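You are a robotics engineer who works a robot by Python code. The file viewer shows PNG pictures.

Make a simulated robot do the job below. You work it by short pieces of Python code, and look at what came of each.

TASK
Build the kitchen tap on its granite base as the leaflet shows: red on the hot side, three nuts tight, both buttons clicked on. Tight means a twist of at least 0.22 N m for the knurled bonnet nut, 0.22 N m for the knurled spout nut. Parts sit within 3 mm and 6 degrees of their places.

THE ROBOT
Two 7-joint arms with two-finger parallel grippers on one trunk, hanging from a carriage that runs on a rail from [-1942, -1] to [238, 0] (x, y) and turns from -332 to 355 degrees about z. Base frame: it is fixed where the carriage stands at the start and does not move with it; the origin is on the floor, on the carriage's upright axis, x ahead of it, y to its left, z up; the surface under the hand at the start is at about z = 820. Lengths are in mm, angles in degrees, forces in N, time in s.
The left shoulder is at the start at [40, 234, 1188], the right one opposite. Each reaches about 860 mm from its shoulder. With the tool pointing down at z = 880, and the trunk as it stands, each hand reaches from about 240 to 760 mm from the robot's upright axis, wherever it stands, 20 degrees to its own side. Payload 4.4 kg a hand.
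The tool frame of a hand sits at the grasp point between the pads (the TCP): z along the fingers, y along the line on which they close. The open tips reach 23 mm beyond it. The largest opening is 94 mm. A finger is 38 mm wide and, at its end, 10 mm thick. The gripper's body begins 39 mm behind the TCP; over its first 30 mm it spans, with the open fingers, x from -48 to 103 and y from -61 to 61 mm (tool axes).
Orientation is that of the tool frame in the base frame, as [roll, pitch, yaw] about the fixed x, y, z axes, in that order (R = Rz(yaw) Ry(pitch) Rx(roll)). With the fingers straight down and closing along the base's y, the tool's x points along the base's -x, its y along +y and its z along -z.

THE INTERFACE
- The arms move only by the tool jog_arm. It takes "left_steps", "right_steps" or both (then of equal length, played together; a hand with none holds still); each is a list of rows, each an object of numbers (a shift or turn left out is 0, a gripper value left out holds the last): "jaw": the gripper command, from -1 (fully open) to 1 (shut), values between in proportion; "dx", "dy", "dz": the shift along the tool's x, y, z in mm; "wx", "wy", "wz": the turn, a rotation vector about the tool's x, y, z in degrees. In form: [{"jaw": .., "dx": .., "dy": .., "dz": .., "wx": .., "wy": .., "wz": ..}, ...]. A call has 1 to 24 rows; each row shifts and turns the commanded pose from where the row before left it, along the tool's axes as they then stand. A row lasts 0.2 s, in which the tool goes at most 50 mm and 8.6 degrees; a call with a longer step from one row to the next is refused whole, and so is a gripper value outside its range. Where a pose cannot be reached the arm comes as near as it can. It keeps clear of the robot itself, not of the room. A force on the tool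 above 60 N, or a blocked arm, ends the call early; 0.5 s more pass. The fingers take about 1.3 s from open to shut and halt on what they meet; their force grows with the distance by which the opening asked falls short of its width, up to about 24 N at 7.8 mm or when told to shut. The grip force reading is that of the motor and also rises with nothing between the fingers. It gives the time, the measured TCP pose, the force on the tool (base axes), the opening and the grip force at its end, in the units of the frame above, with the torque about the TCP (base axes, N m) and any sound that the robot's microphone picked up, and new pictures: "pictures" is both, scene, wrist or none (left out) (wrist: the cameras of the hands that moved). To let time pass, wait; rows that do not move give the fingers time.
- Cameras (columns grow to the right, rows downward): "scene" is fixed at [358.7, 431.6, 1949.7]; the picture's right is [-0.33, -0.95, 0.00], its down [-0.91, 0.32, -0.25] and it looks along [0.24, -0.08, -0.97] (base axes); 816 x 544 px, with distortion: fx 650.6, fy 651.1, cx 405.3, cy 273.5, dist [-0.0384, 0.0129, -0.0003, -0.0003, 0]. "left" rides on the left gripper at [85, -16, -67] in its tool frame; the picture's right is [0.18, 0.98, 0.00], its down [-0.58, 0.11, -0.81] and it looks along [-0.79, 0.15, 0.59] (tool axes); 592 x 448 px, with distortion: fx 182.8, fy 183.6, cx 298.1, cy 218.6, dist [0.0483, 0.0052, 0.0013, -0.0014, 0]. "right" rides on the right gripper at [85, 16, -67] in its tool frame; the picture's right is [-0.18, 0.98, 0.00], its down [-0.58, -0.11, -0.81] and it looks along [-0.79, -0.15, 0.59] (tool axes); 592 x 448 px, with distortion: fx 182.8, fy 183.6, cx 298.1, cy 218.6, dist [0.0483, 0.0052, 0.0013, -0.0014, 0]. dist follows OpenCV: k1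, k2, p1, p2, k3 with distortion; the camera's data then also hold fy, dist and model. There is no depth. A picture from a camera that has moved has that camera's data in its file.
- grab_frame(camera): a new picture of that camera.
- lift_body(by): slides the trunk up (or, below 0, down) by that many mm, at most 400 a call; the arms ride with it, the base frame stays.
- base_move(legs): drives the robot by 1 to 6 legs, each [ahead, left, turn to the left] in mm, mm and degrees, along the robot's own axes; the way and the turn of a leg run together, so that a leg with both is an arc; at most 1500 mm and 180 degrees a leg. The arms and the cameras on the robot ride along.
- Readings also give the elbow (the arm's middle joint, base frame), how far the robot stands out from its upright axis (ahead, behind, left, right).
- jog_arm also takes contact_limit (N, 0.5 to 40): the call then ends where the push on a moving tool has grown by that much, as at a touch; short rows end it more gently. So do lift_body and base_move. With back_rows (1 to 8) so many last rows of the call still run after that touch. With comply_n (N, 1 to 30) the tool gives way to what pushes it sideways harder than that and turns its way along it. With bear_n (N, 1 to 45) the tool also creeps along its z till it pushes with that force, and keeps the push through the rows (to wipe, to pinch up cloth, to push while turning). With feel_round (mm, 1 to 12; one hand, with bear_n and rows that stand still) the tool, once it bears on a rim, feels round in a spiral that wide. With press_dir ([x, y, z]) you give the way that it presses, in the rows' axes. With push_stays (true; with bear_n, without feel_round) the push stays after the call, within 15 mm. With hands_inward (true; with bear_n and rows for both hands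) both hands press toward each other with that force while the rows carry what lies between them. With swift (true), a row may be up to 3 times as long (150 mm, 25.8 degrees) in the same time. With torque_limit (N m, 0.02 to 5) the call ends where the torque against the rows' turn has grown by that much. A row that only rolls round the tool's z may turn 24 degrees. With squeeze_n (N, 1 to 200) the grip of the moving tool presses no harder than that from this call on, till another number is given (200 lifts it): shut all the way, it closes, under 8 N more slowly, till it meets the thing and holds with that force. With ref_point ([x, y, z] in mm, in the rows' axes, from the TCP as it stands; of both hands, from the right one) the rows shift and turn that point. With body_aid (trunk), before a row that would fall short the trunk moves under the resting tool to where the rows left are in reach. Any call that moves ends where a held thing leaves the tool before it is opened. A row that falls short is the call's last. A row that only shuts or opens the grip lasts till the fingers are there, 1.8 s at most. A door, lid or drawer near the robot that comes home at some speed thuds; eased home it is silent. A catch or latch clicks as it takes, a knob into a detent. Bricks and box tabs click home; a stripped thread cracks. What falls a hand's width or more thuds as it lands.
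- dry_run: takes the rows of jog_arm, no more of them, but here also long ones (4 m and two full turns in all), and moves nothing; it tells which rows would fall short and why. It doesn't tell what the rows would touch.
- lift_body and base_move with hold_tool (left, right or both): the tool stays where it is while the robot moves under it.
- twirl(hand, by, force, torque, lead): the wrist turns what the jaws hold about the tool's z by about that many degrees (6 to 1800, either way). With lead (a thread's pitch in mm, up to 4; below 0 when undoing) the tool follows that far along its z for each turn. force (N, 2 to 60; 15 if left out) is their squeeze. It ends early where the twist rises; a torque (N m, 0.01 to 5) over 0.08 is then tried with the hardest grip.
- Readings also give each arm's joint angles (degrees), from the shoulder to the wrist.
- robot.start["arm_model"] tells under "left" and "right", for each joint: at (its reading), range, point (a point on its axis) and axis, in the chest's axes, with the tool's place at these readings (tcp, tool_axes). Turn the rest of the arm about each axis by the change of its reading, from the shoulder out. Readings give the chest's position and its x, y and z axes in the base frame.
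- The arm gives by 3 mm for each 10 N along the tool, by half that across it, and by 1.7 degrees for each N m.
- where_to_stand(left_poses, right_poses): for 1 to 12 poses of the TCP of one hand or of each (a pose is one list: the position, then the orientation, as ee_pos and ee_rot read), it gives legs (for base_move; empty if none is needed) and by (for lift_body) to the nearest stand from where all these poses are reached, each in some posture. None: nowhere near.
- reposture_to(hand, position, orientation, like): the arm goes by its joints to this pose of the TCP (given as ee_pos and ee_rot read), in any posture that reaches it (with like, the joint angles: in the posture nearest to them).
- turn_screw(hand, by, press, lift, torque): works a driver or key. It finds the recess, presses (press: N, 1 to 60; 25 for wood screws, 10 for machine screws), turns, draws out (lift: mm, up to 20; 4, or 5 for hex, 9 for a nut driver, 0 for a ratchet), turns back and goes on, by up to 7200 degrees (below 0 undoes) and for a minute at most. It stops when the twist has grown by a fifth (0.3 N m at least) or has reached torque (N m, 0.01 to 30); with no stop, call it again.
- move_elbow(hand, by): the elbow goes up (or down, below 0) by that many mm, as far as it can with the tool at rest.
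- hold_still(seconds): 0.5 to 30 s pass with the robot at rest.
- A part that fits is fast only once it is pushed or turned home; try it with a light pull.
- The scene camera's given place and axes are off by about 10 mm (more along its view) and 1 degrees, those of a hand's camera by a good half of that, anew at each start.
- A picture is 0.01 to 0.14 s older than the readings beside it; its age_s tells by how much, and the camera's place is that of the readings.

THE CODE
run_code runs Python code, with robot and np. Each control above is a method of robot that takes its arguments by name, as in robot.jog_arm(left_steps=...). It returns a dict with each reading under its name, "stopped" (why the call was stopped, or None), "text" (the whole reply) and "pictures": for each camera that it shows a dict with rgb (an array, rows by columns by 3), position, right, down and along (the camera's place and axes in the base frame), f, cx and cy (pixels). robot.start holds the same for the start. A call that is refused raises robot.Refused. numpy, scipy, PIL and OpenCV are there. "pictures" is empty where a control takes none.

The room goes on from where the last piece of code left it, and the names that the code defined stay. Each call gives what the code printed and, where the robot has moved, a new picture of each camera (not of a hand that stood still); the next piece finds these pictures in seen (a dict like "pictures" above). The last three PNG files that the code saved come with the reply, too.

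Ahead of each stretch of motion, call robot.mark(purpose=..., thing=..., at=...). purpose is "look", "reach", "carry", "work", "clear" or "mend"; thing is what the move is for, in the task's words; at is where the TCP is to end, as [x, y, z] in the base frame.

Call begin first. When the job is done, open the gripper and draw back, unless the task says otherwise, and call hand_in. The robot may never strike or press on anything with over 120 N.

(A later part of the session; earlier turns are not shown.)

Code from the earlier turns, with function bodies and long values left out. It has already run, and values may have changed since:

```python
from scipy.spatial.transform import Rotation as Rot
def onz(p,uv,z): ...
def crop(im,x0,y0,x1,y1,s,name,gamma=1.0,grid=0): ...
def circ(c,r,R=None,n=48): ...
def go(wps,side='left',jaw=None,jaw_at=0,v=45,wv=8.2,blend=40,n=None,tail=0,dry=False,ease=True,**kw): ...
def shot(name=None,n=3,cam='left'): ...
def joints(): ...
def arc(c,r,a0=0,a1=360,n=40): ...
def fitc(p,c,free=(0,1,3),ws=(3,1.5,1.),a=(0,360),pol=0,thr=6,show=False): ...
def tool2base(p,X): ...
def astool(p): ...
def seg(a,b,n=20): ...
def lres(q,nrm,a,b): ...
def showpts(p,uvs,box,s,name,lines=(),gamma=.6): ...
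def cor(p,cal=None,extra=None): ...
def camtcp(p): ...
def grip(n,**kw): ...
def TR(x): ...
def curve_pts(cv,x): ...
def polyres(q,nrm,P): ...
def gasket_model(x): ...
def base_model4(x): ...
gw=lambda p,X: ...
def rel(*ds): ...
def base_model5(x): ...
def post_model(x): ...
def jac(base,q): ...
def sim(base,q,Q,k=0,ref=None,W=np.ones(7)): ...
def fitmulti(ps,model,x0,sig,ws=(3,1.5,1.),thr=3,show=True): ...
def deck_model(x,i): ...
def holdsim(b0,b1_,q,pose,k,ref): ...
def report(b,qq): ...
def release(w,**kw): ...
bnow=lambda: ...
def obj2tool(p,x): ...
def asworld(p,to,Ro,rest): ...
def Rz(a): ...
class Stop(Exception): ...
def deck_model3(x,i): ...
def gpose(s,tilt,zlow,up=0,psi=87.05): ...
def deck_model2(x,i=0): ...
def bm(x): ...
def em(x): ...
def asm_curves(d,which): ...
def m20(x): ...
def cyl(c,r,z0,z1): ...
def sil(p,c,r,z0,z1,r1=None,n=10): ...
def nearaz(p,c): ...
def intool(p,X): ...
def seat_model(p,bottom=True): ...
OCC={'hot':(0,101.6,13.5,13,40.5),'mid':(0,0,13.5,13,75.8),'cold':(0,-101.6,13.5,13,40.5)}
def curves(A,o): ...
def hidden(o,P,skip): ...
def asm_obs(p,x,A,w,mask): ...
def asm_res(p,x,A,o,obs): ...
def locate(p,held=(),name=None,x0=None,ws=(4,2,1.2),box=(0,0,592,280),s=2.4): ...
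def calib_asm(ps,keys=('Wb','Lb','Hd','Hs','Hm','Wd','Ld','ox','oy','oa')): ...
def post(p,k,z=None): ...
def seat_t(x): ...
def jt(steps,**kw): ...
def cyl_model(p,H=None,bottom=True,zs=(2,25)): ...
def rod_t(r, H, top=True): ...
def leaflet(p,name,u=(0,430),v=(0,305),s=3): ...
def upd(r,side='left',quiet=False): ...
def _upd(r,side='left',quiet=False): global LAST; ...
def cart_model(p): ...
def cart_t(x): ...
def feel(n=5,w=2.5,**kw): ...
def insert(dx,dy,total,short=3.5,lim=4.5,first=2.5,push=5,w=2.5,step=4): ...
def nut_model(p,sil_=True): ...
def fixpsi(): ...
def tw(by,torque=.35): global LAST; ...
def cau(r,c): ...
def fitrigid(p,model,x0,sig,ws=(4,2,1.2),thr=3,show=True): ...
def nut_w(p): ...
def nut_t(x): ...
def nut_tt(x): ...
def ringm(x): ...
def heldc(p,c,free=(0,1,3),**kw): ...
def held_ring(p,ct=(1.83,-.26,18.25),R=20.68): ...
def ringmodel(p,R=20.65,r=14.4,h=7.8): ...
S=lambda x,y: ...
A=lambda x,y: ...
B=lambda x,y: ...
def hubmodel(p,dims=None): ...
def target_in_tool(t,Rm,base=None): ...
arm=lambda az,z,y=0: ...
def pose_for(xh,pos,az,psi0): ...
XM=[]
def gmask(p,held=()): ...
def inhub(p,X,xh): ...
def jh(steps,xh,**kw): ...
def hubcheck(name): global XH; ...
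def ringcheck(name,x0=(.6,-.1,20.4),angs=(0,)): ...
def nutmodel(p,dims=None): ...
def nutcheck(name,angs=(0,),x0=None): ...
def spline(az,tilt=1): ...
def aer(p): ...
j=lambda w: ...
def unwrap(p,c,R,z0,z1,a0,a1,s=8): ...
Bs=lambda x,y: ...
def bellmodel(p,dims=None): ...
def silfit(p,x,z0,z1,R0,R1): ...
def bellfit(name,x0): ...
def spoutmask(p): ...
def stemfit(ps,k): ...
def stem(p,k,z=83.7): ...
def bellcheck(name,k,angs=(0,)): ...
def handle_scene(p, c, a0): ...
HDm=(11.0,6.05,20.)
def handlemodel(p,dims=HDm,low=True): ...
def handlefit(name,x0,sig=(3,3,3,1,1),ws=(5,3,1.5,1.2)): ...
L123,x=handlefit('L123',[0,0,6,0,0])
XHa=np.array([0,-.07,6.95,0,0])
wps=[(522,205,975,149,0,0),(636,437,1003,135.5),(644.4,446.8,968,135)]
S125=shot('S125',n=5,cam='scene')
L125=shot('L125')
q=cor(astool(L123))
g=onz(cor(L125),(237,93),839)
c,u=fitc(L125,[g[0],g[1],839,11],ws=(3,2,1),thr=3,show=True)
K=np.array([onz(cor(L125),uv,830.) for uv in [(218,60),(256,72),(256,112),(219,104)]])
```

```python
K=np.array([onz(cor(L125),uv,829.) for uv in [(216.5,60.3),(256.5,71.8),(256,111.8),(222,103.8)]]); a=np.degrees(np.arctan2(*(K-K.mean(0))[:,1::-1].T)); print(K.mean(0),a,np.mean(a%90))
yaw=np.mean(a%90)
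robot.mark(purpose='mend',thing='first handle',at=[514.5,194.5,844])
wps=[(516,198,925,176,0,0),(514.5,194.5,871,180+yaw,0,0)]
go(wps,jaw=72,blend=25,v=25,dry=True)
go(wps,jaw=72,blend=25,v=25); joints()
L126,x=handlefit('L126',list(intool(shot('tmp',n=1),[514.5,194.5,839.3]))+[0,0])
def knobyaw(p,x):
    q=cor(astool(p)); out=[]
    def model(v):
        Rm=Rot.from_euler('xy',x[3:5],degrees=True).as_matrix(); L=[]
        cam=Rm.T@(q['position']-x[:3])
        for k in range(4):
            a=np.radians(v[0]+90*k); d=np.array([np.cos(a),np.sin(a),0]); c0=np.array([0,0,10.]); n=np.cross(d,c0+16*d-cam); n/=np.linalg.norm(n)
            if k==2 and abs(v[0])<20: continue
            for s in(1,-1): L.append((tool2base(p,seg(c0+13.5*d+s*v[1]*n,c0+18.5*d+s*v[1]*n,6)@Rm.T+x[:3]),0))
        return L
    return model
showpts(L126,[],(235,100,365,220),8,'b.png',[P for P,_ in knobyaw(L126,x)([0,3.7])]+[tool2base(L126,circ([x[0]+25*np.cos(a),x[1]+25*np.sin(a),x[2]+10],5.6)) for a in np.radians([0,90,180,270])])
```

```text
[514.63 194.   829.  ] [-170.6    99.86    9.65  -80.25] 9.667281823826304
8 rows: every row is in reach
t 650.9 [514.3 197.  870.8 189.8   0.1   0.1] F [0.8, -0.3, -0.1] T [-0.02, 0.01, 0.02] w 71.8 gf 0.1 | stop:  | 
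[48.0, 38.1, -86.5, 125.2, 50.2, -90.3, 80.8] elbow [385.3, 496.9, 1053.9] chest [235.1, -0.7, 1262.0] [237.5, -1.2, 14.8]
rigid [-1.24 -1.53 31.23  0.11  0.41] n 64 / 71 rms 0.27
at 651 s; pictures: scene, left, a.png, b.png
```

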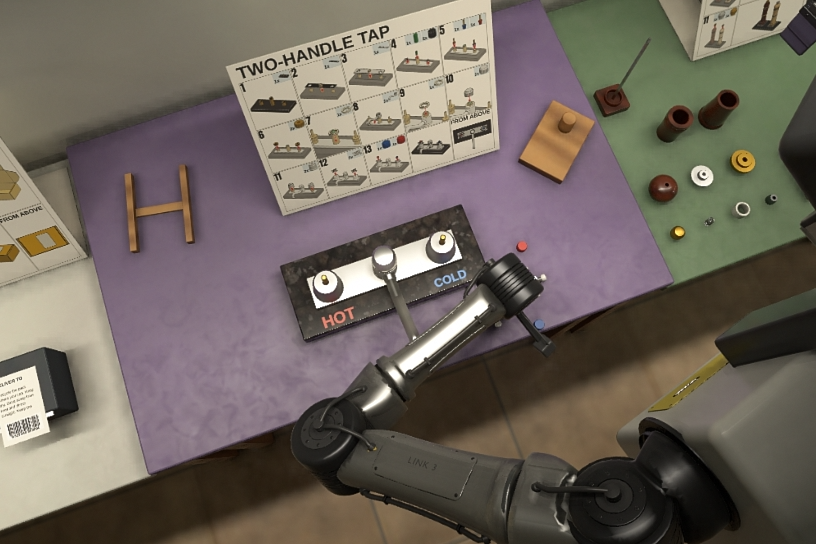

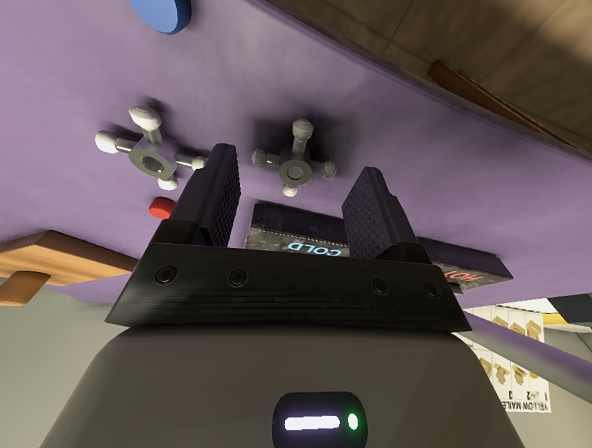

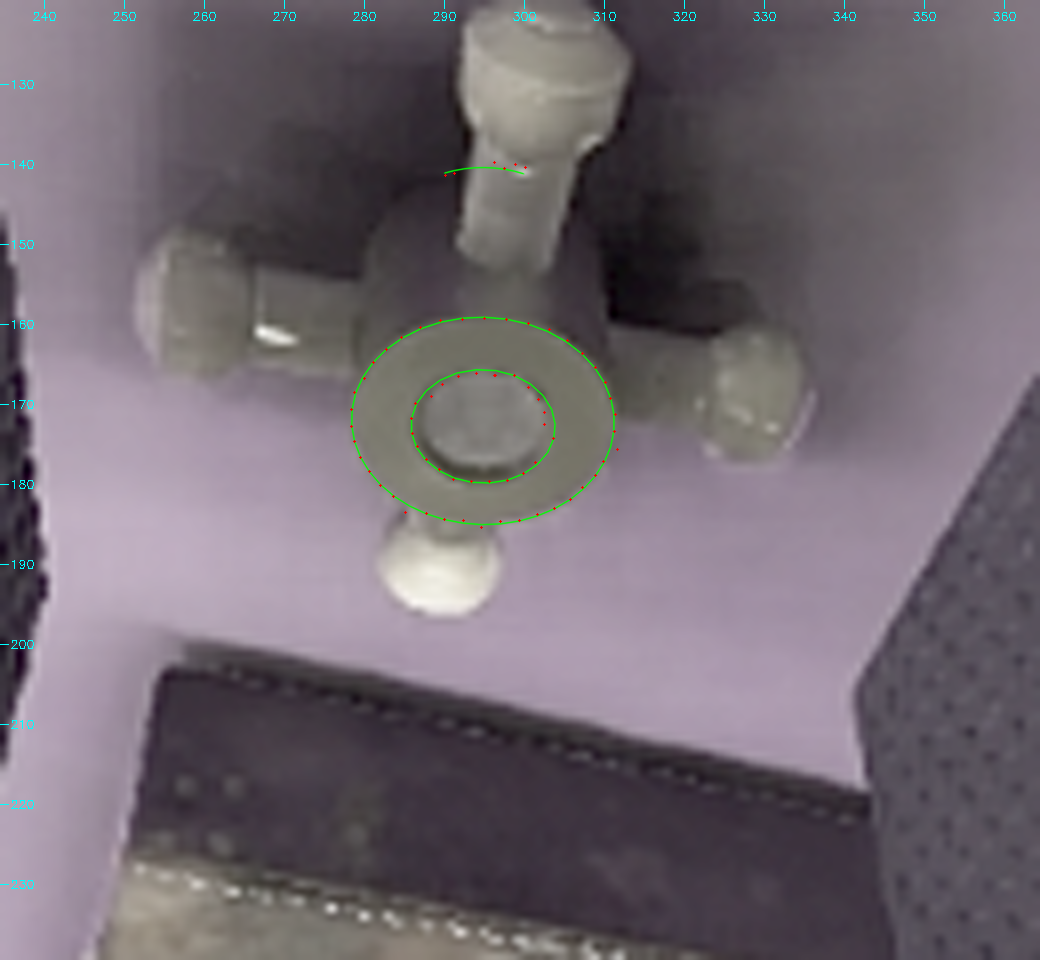

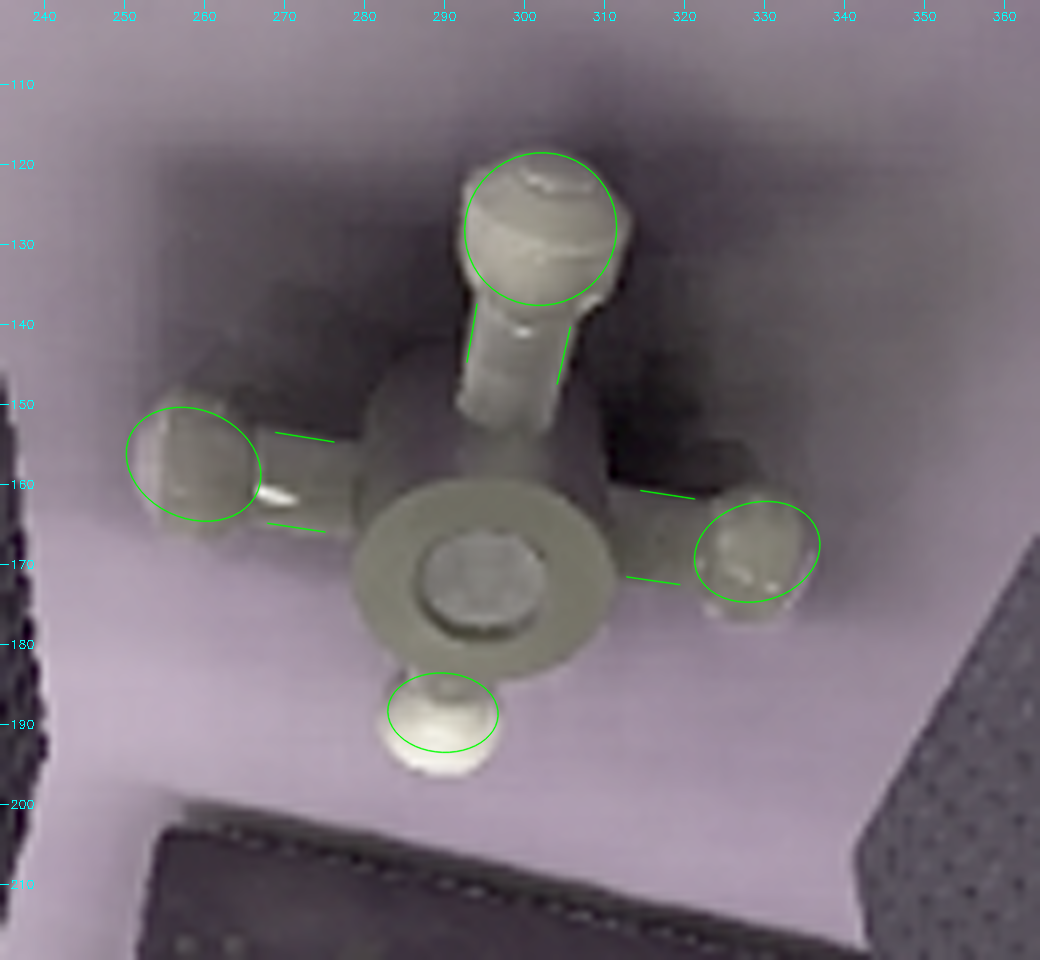

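```python
def handlemodel(p,dims=HDm,low=True):
    def model(x):
        R,r,h=dims
        Rm=Rot.from_euler('xy',x[3:5],degrees=True).as_matrix()
        f=lambda P: tool2base(p,P@Rm.T+x[:3])
        out=[(f(arc([0,0,0],R)),0),(f(arc([0,0,0],r,120,240,8)),0)]
        if low: out+=[(f(arc([0,0,h],R,-72,-42,6)),0),(f(arc([0,0,h],R,35,62,6)),0)]
        return out
    return model
jt([(-1.2,-1.45,26.0,3)])
L127,x=handlefit('L127',[0,0,5.2,0,0]); print(tool2base(L127,x[:3]))
assert abs(x[0])<4 and abs(x[1])<3 and x[2]<8
grip(200)
L128,x=handlefit('L128',[x[0],-.1,x[2],0,0],sig=(2,2,.5,3,3))
jt([(0,0,-8,3)])
L129,x=handlefit('L129',x,sig=(2,2,.5,3,8))
r=robot.hold_still(seconds=1); LAST=r; print(r['left_mean force'],r['left_grip_width'],r['left_gripper_force'],r['stopped'])
L130,x=handlefit('L130',x,sig=(2,2,.5,3,8))
```

```text
t 651.9 [515.7 194.5 845.8 189.7  -0.    0.1] F [-0.4, 0.1, -0.3] T [0.01, 0.0, -0.03] w 71.8 gf 0.0 | stop:  | 
rigid [ 0.39  1.49  4.85 -0.23 -0.27] n 58 / 61 rms 0.17
[515.35 194.87 839.07]
t 653.0 [515.9 194.6 845.9 189.7  -0.    0.2] F [0.4, 0.5, 0.2] T [0.0, 0.0, 0.03] w 58.2 gf 23.6 | stop:  | 
rigid [ 0.74 -0.09  4.89 -0.26 -0.33] n 58 / 60 rms 0.20
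t 654.0 [516.1 194.6 851.6 189.7  -0.    0.2] F [-0.4, 0.2, -0.8] T [-0.01, 0.0, -0.03] w 58.2 gf 23.7 | stop:  | 
rigid [ 0.73 -0.1   4.87 -0.31 -0.42] n 60 / 63 rms 0.17
[-0.2, -0.18, -0.93] 58.2 23.8 None
rigid [ 0.74 -0.11  4.86 -0.36 -0.37] n 60 / 62 rms 0.17
at 655 s; pictures: scene, left, a.png
```

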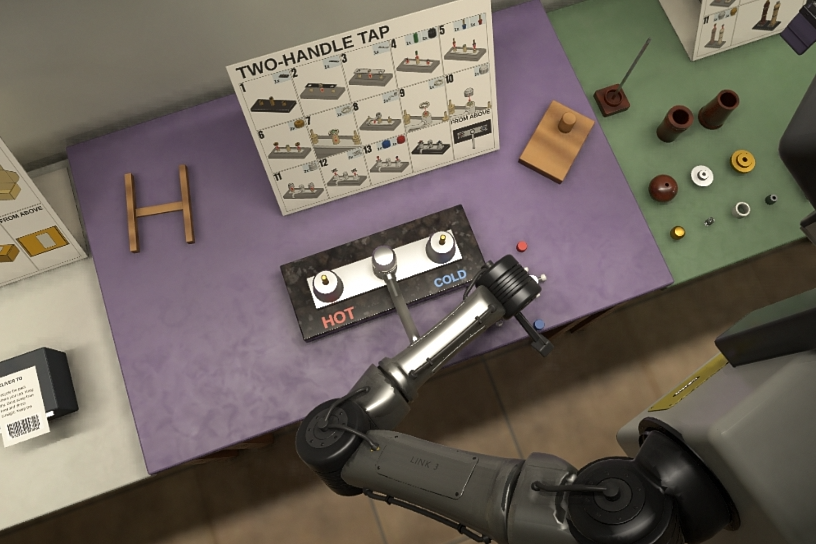

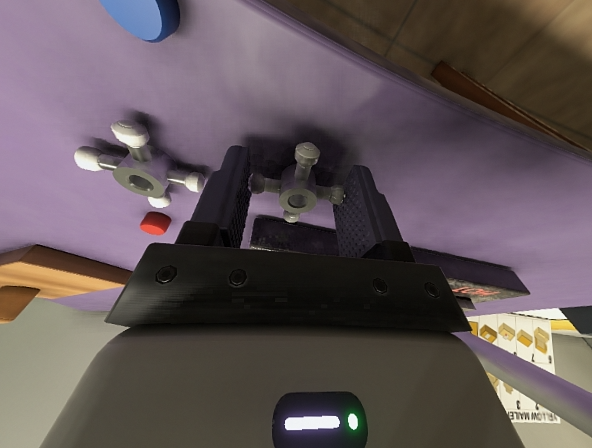

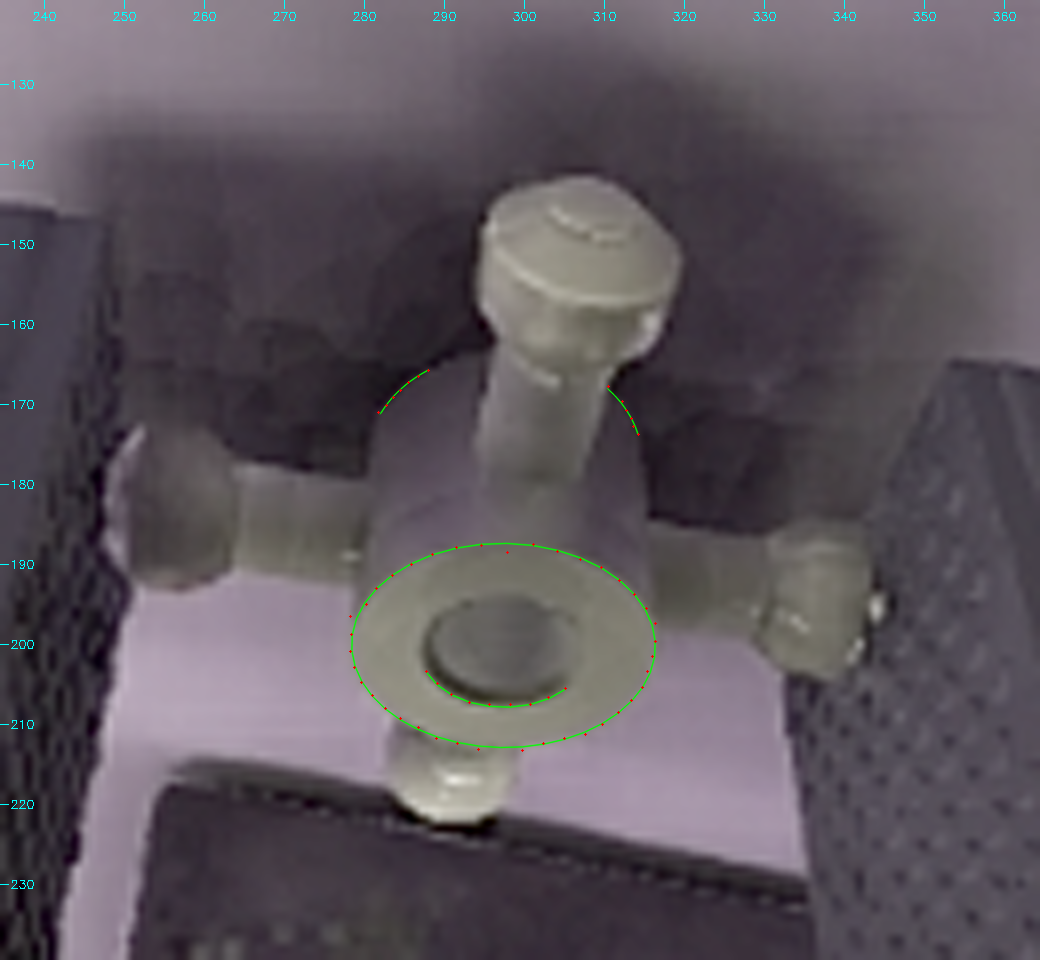

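```python
robot.mark(purpose='carry',thing='first handle',at=[643.8,243.5,932])
XHa=np.array([.74,-.1,4.87,0,0])
wps=[(525,198,960,188,0,0),(638,241,988,180),(643.8,243.5,966,180)]
go(wps,blend=[50,14],v=22); joints()
def handlecheck(name,k,angs=(0,),extra=[]):
    p=shot(name); XM[:]=spoutmask(p)
    locate(p,held=[(0,0,12,4,26),(0,0,31,9,21)],name='b.png'); XM[:]=[]
    m=stem(p,k); print('stem top',intool(p,m),'bell top',intool(p,stem(p,k,55.9)))
    M=handlemodel(p)
    res=[fitrigid(p,M,list(XHa[:3])+[0,a],[1.5,1,.4,2,6],ws=(3,2,1.2),thr=2,show=False) for a in angs]
    x,U=max(res,key=lambda t:sum(len(u) for u in t[1])); print('handle',x,[sum(len(u) for u in t[1]) for t in res])
    print('hub bottom',x[:3]+Rot.from_euler('xy',x[3:5],degrees=True).apply([0,0,20]))
    showpts(p,U,(235,110,365,240),8,'a.png',[P for P,_ in M(x)]+[circ(m,4.4),circ(stem(p,k,55.9),19.2)]+sil(p,m,4.42,m[2]-28,m[2]))
    return p,x
L131,x=handlecheck('L131','cold',angs=(-6,0,6))
```

```text
t 658.0 [643.8 244.7 967.3 180.2   0.2  -0.1] F [-0.7, 0.8, -0.5] T [0.0, 0.02, 0.02] w 58.2 gf 23.6 | stop:  | 
[62.5, 35.9, -76.9, 110.8, 68.2, -94.4, 56.8] elbow [441.0, 498.4, 1119.9] chest [233.6, -1.8, 1259.9] [237.6, -1.2, 14.8]
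asm [643.11 345.37 851.68  -0.02   0.02   0.02] n 78 / 78 rms 0.16
stem top [ 0.65 -0.25 31.98] bell top [ 0.52 -0.29 59.78]
handle [ 0.69 -0.07  4.92  0.29 -0.38] [61, 61, 61]
hub bottom [ 0.56 -0.17 24.92]
at 658 s; pictures: scene, left, b.png, a.png
```

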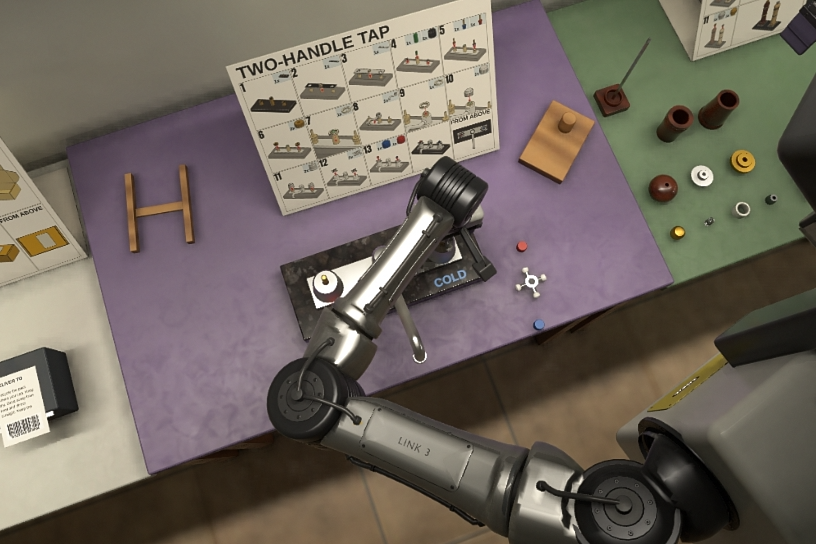

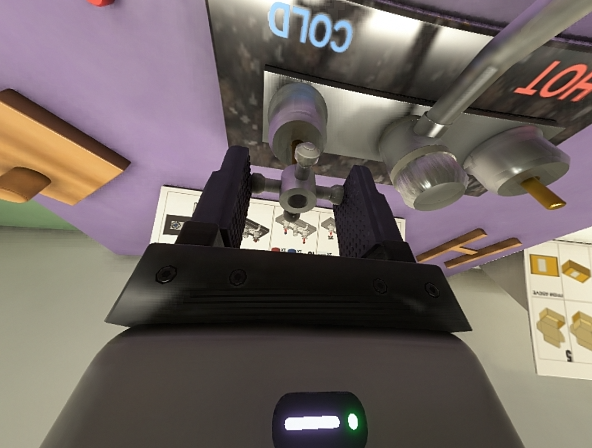

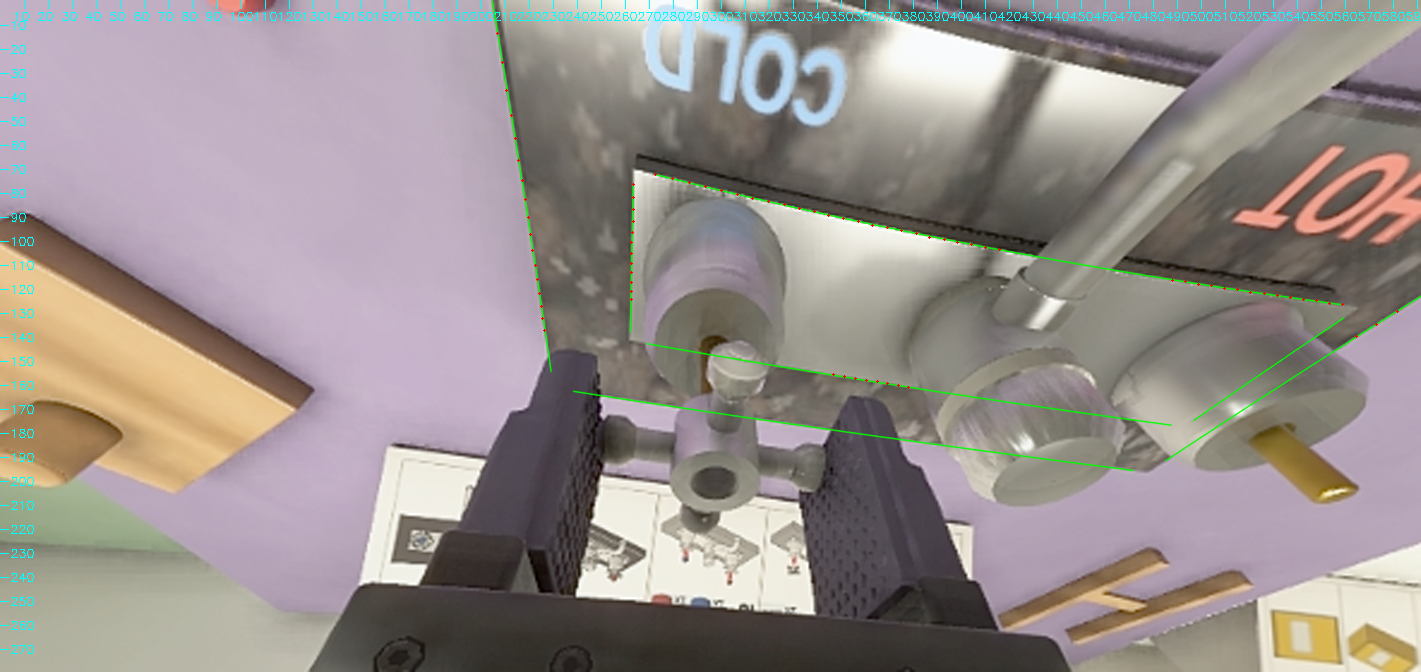

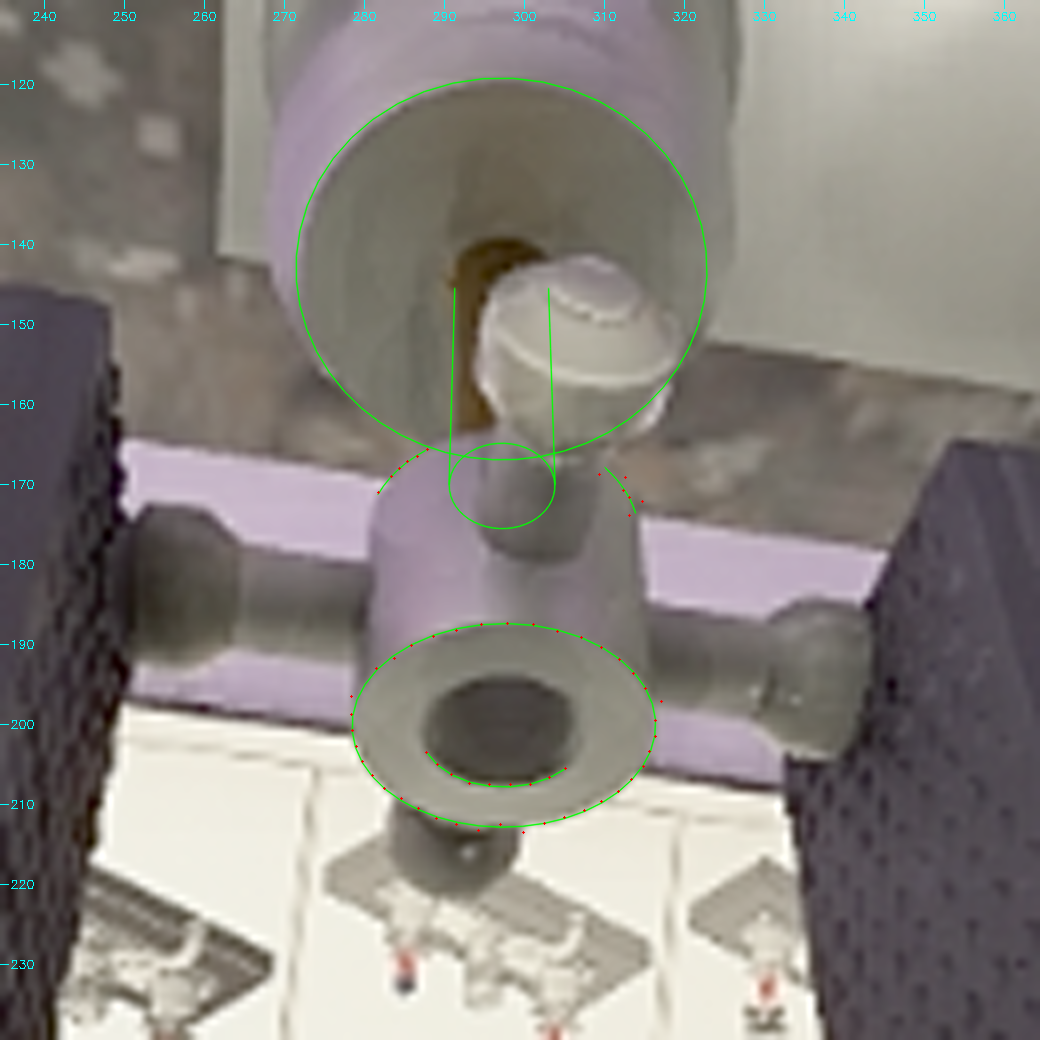

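```python
jt([(0.05,-.05,5.3,2)])
L132,x=handlecheck('L132','cold')
```

```text
t 658.7 [644.1 244.2 962.  180.2   0.2  -0.1] F [-1.3, 0.2, -0.6] T [0.02, 0.0, -0.01] w 58.2 gf 23.1 | stop:  | 
asm [644.05 344.88 851.6   -0.08  -0.    -0.02] n 70 / 70 rms 0.15
stem top [ 1.13 -0.64 27.14] bell top [ 0.97 -0.69 54.94]
handle [ 0.9  -0.12  4.76 -0.57  0.26] [63]
hub bottom [ 0.99  0.08 24.76]
at 659 s; pictures: scene, left, b.png, a.png
```

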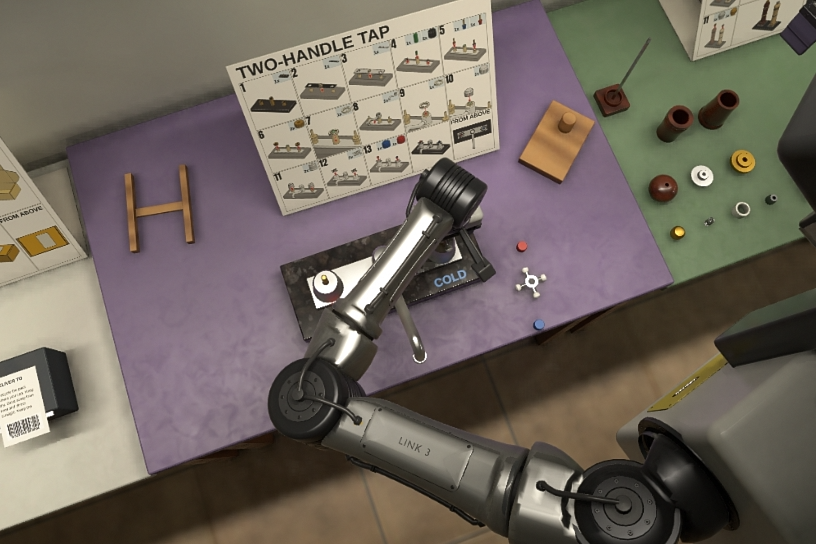

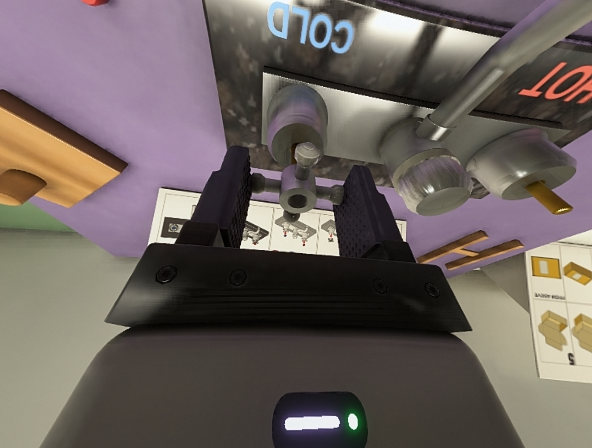

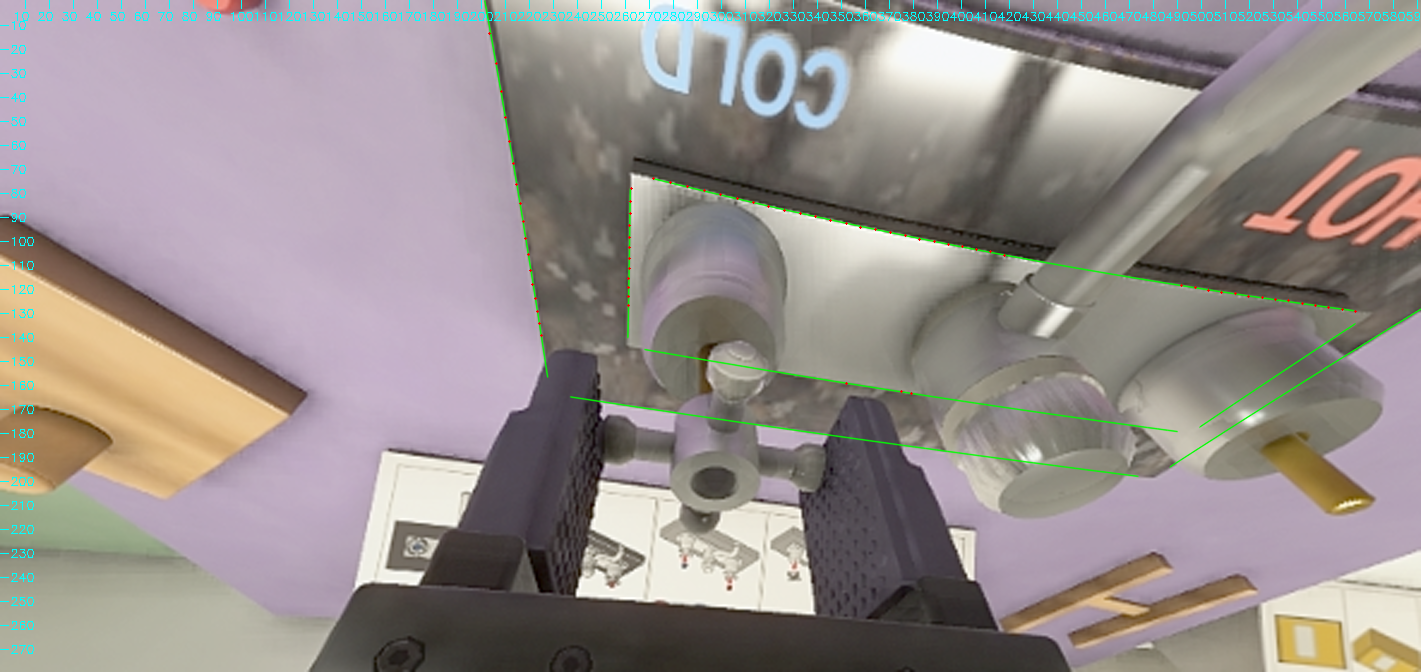

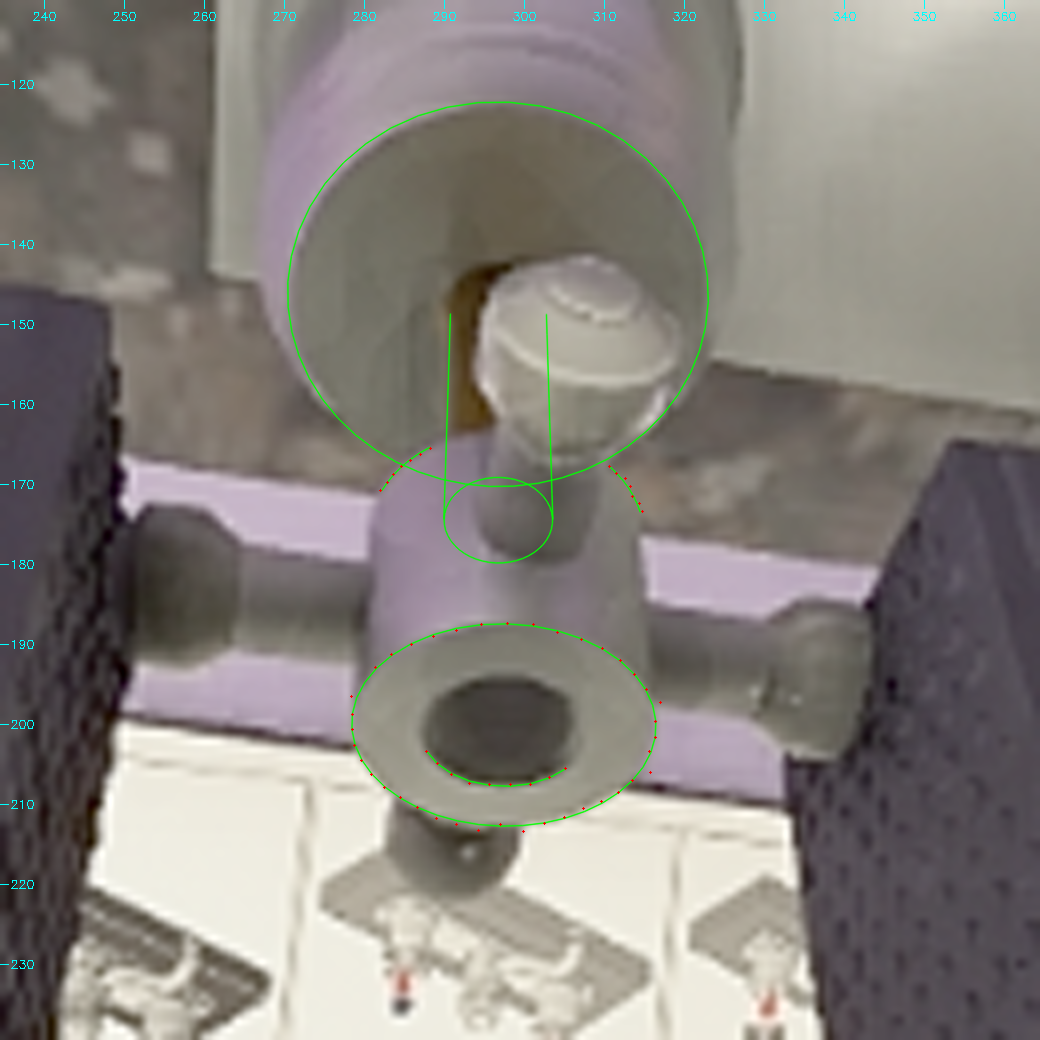

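```python
r=jt([(.3,-.55,.8,1),(0,0,6.5,3)],contact_limit=3)
L133,x=handlecheck('L133','cold',angs=(-10,0,10))
```

```text
t 659.8 [643.  243.8 955.4 180.2   0.2  -0.1] F [0.1, 0.0, -1.0] T [-0.03, 0.01, -0.01] w 58.2 gf 24.2 | stop:  | 
asm [644.66 345.12 852.06  -0.03  -0.    -0.04] n 66 / 66 rms 0.15
stem top [ 0.92  0.28 19.78] bell top [ 0.82  0.21 47.58]
handle [ 0.78 -0.11  4.84 -0.18 -0.19] [59, 58, 58]
hub bottom [ 0.71 -0.04 24.84]
at 660 s; pictures: scene, left, b.png, a.png
```

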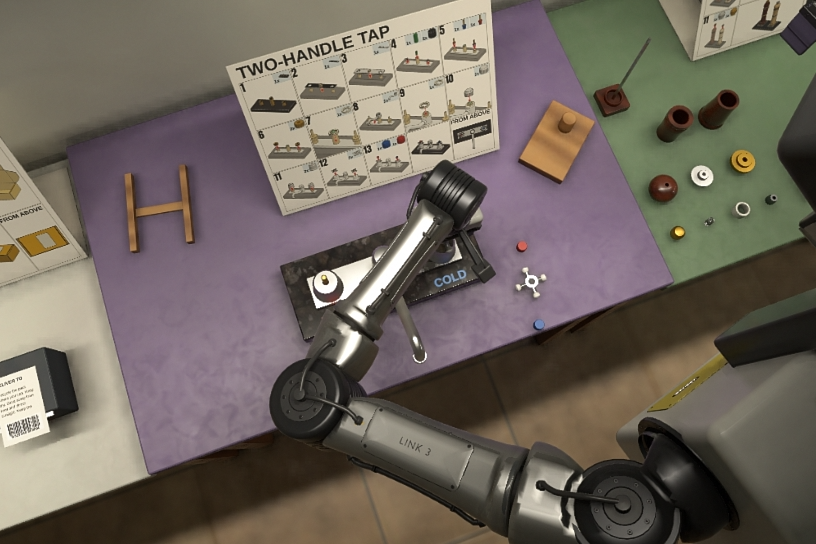

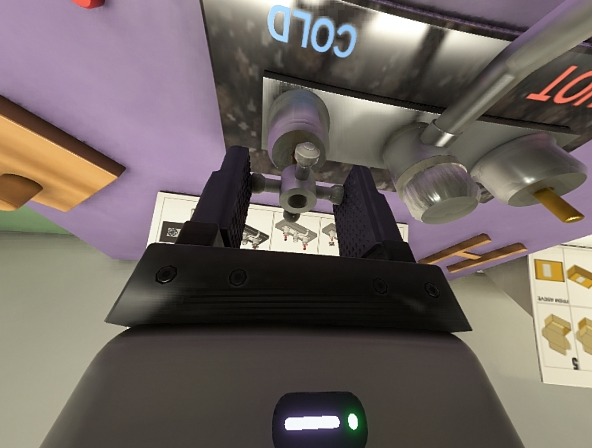

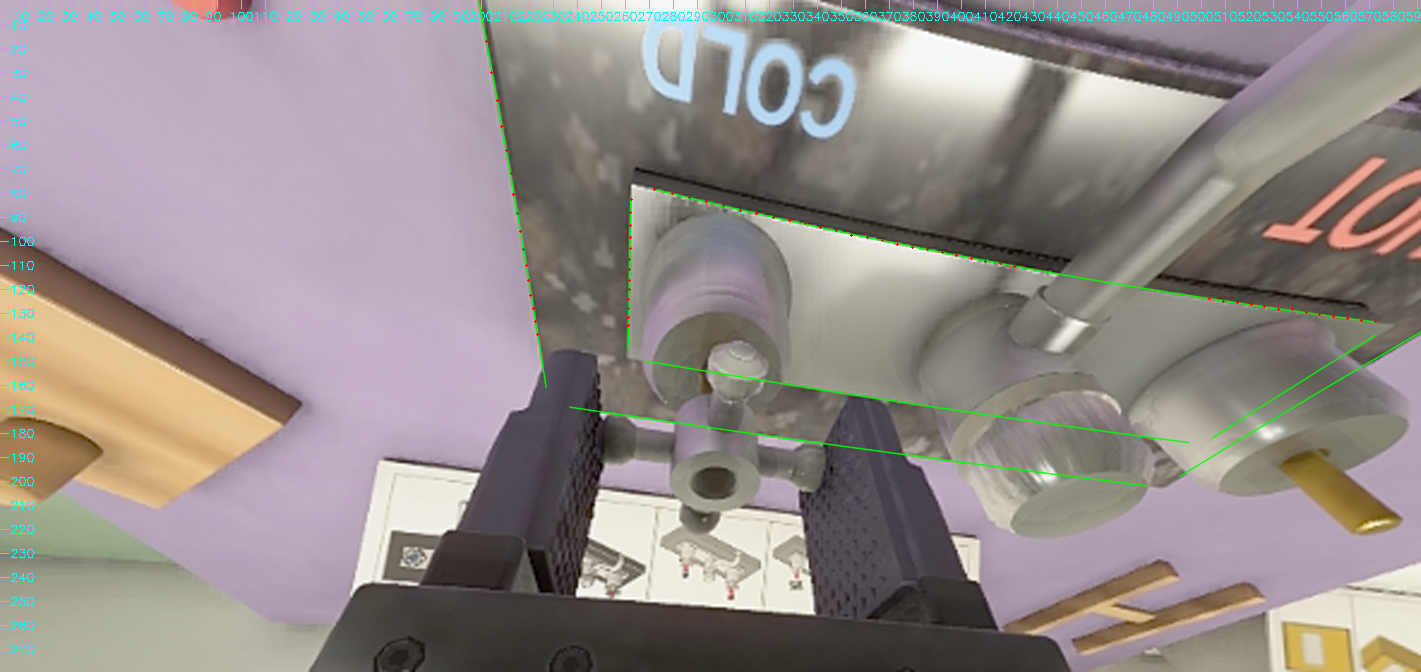

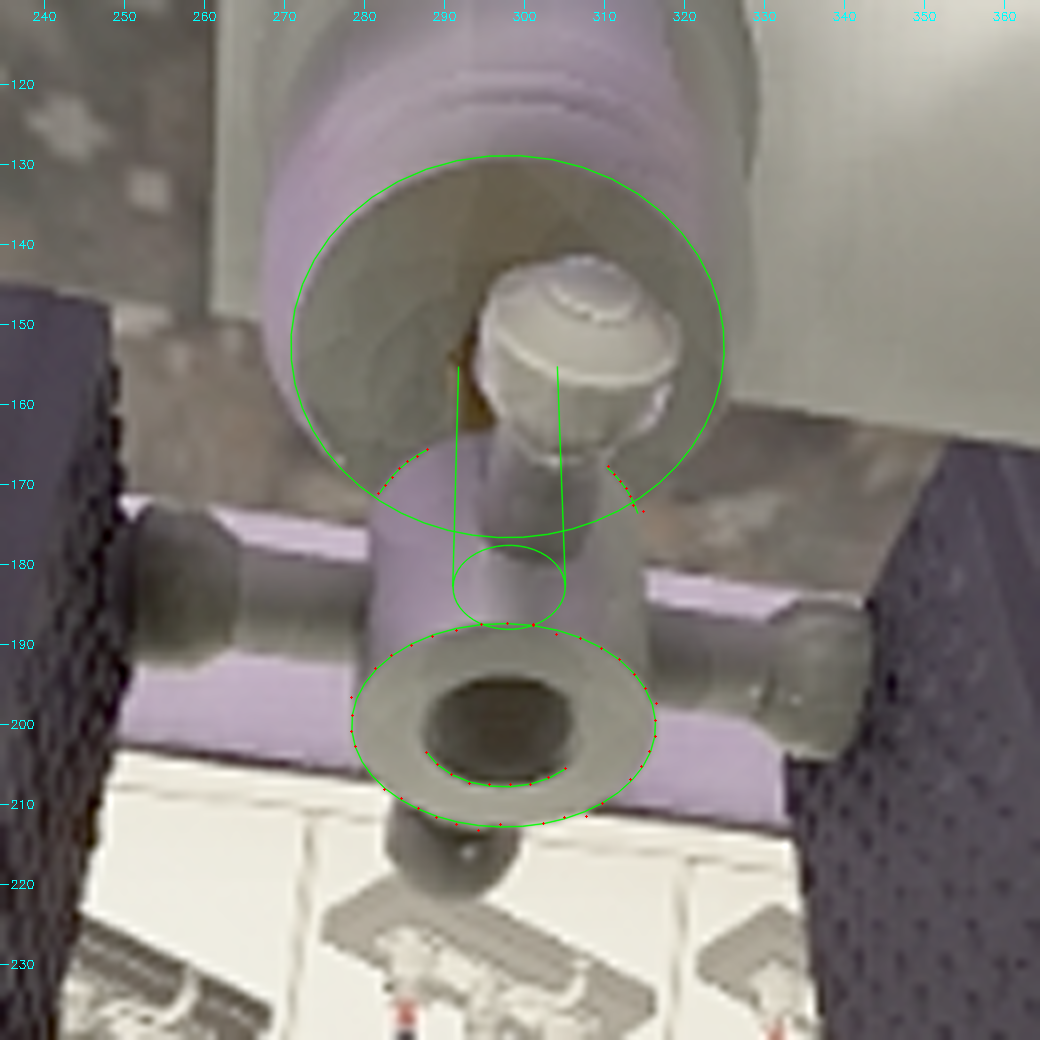

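```python
r=jt([(0.1,.2,19,3),(0,0,6,4)],contact_limit=8)
L134,x=handlecheck('L134','cold',angs=(-6,0,6))
```

```text
t 661.6 [644.6 244.5 931.5 180.2   0.2   0. ] F [-2.2, -0.2, 7.5] T [-0.07, 0.02, -0.03] w 58.2 gf 23.2 | stop:  | 
asm [642.52 344.81 851.01  -0.03  -0.01   0.02] n 60 / 60 rms 0.15
stem top [ 1.58 -0.66 -2.79] bell top [ 1.48 -0.64 25.01]
handle [ 0.64 -0.05  4.92 -0.15 -0.84] [58, 58, 58]
hub bottom [ 0.35  0.01 24.91]
at 662 s; pictures: scene, left, b.png, a.png
```

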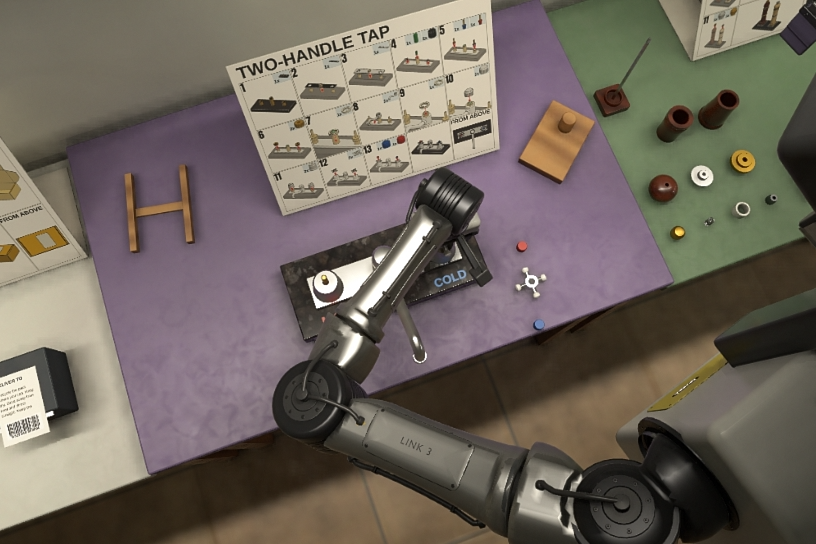

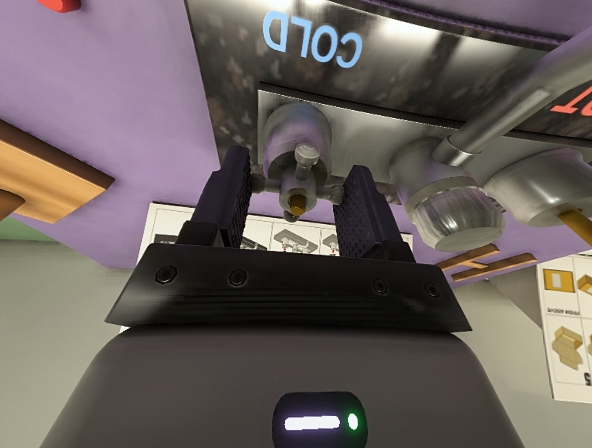

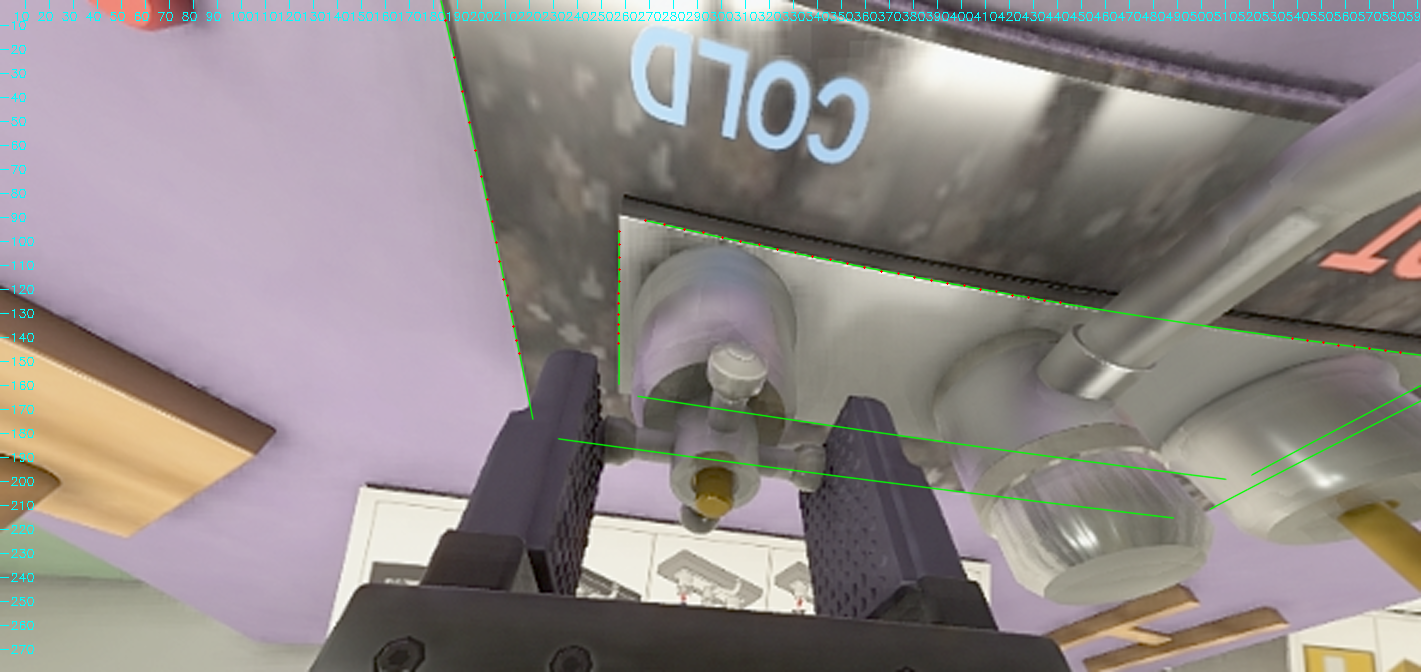

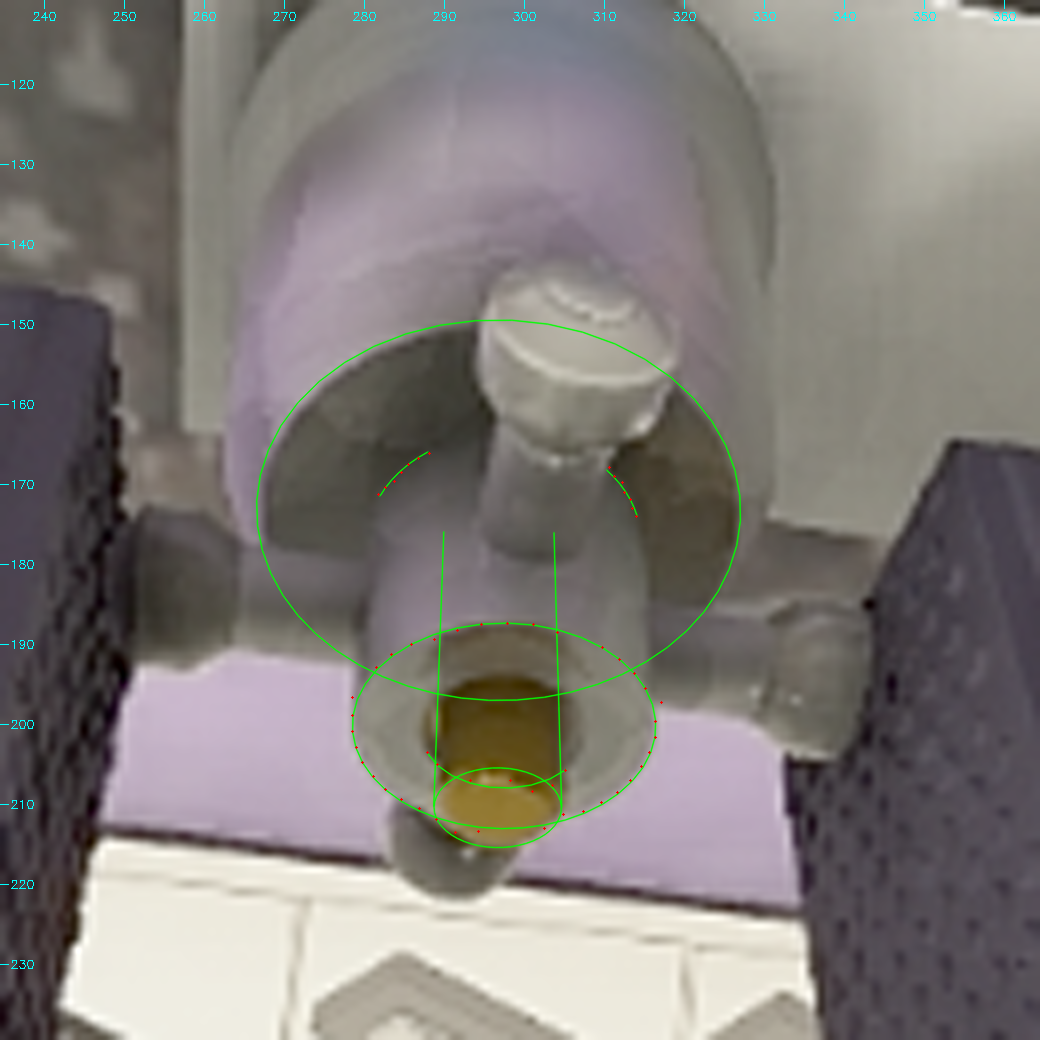

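```python
robot.mark(purpose='clear',thing='first handle',at=[644,244,970])
upd(robot.jog_arm(left_steps=[{'dz':-1.8},{'jaw':j(72)},{'jaw':j(72)}]))
OCC['coldh']=(0,-101.6,30,58,77)
robot.mark(purpose='reach',thing='second handle',at=[542.2,108.3,844])
wps=[(644,244,978,180,0,0),(556,125,950,181.5),(542.2,108.3,905,181.9),(542.2,108.3,871,181.9)]
go(wps,blend=[14,40,15],v=34); joints()
t0=intool(shot('tmp',n=1),[542.1,108.5,839.3]); L135,x=handlefit('L135',list(t0)+[0,0])
showpts(L135,[],(235,100,365,220),8,'b.png',[P for P,_ in knobyaw(L135,x)([0,3.7])]+[tool2base(L135,circ([x[0]+25*np.cos(a),x[1]+25*np.sin(a),x[2]+10],5.6)) for a in np.radians([0,90,180,270])])
```

```text
t 662.7 [644.8 244.2 932.1 180.2   0.1   0. ] F [0.5, -0.3, -0.1] T [0.03, 0.01, 0.03] w 72.0 gf 0.1 | stop:  | 
t 665.1 [542.5 109.2 868.7 181.8  -0.2  -0.2] F [-0.8, 0.7, 0.7] T [0.01, 0.0, -0.02] w 72.0 gf 0.1 | stop:  | 
[50.7, 23.0, -89.4, 117.2, 50.9, -93.2, 79.7] elbow [448.1, 423.3, 1033.3] chest [233.6, -1.8, 1259.6] [237.6, -1.2, 14.8]
rigid [ 0.42  0.52 29.08  0.08 -0.25] n 55 / 59 rms 0.19
at 665 s; pictures: scene, left, a.png, b.png
```

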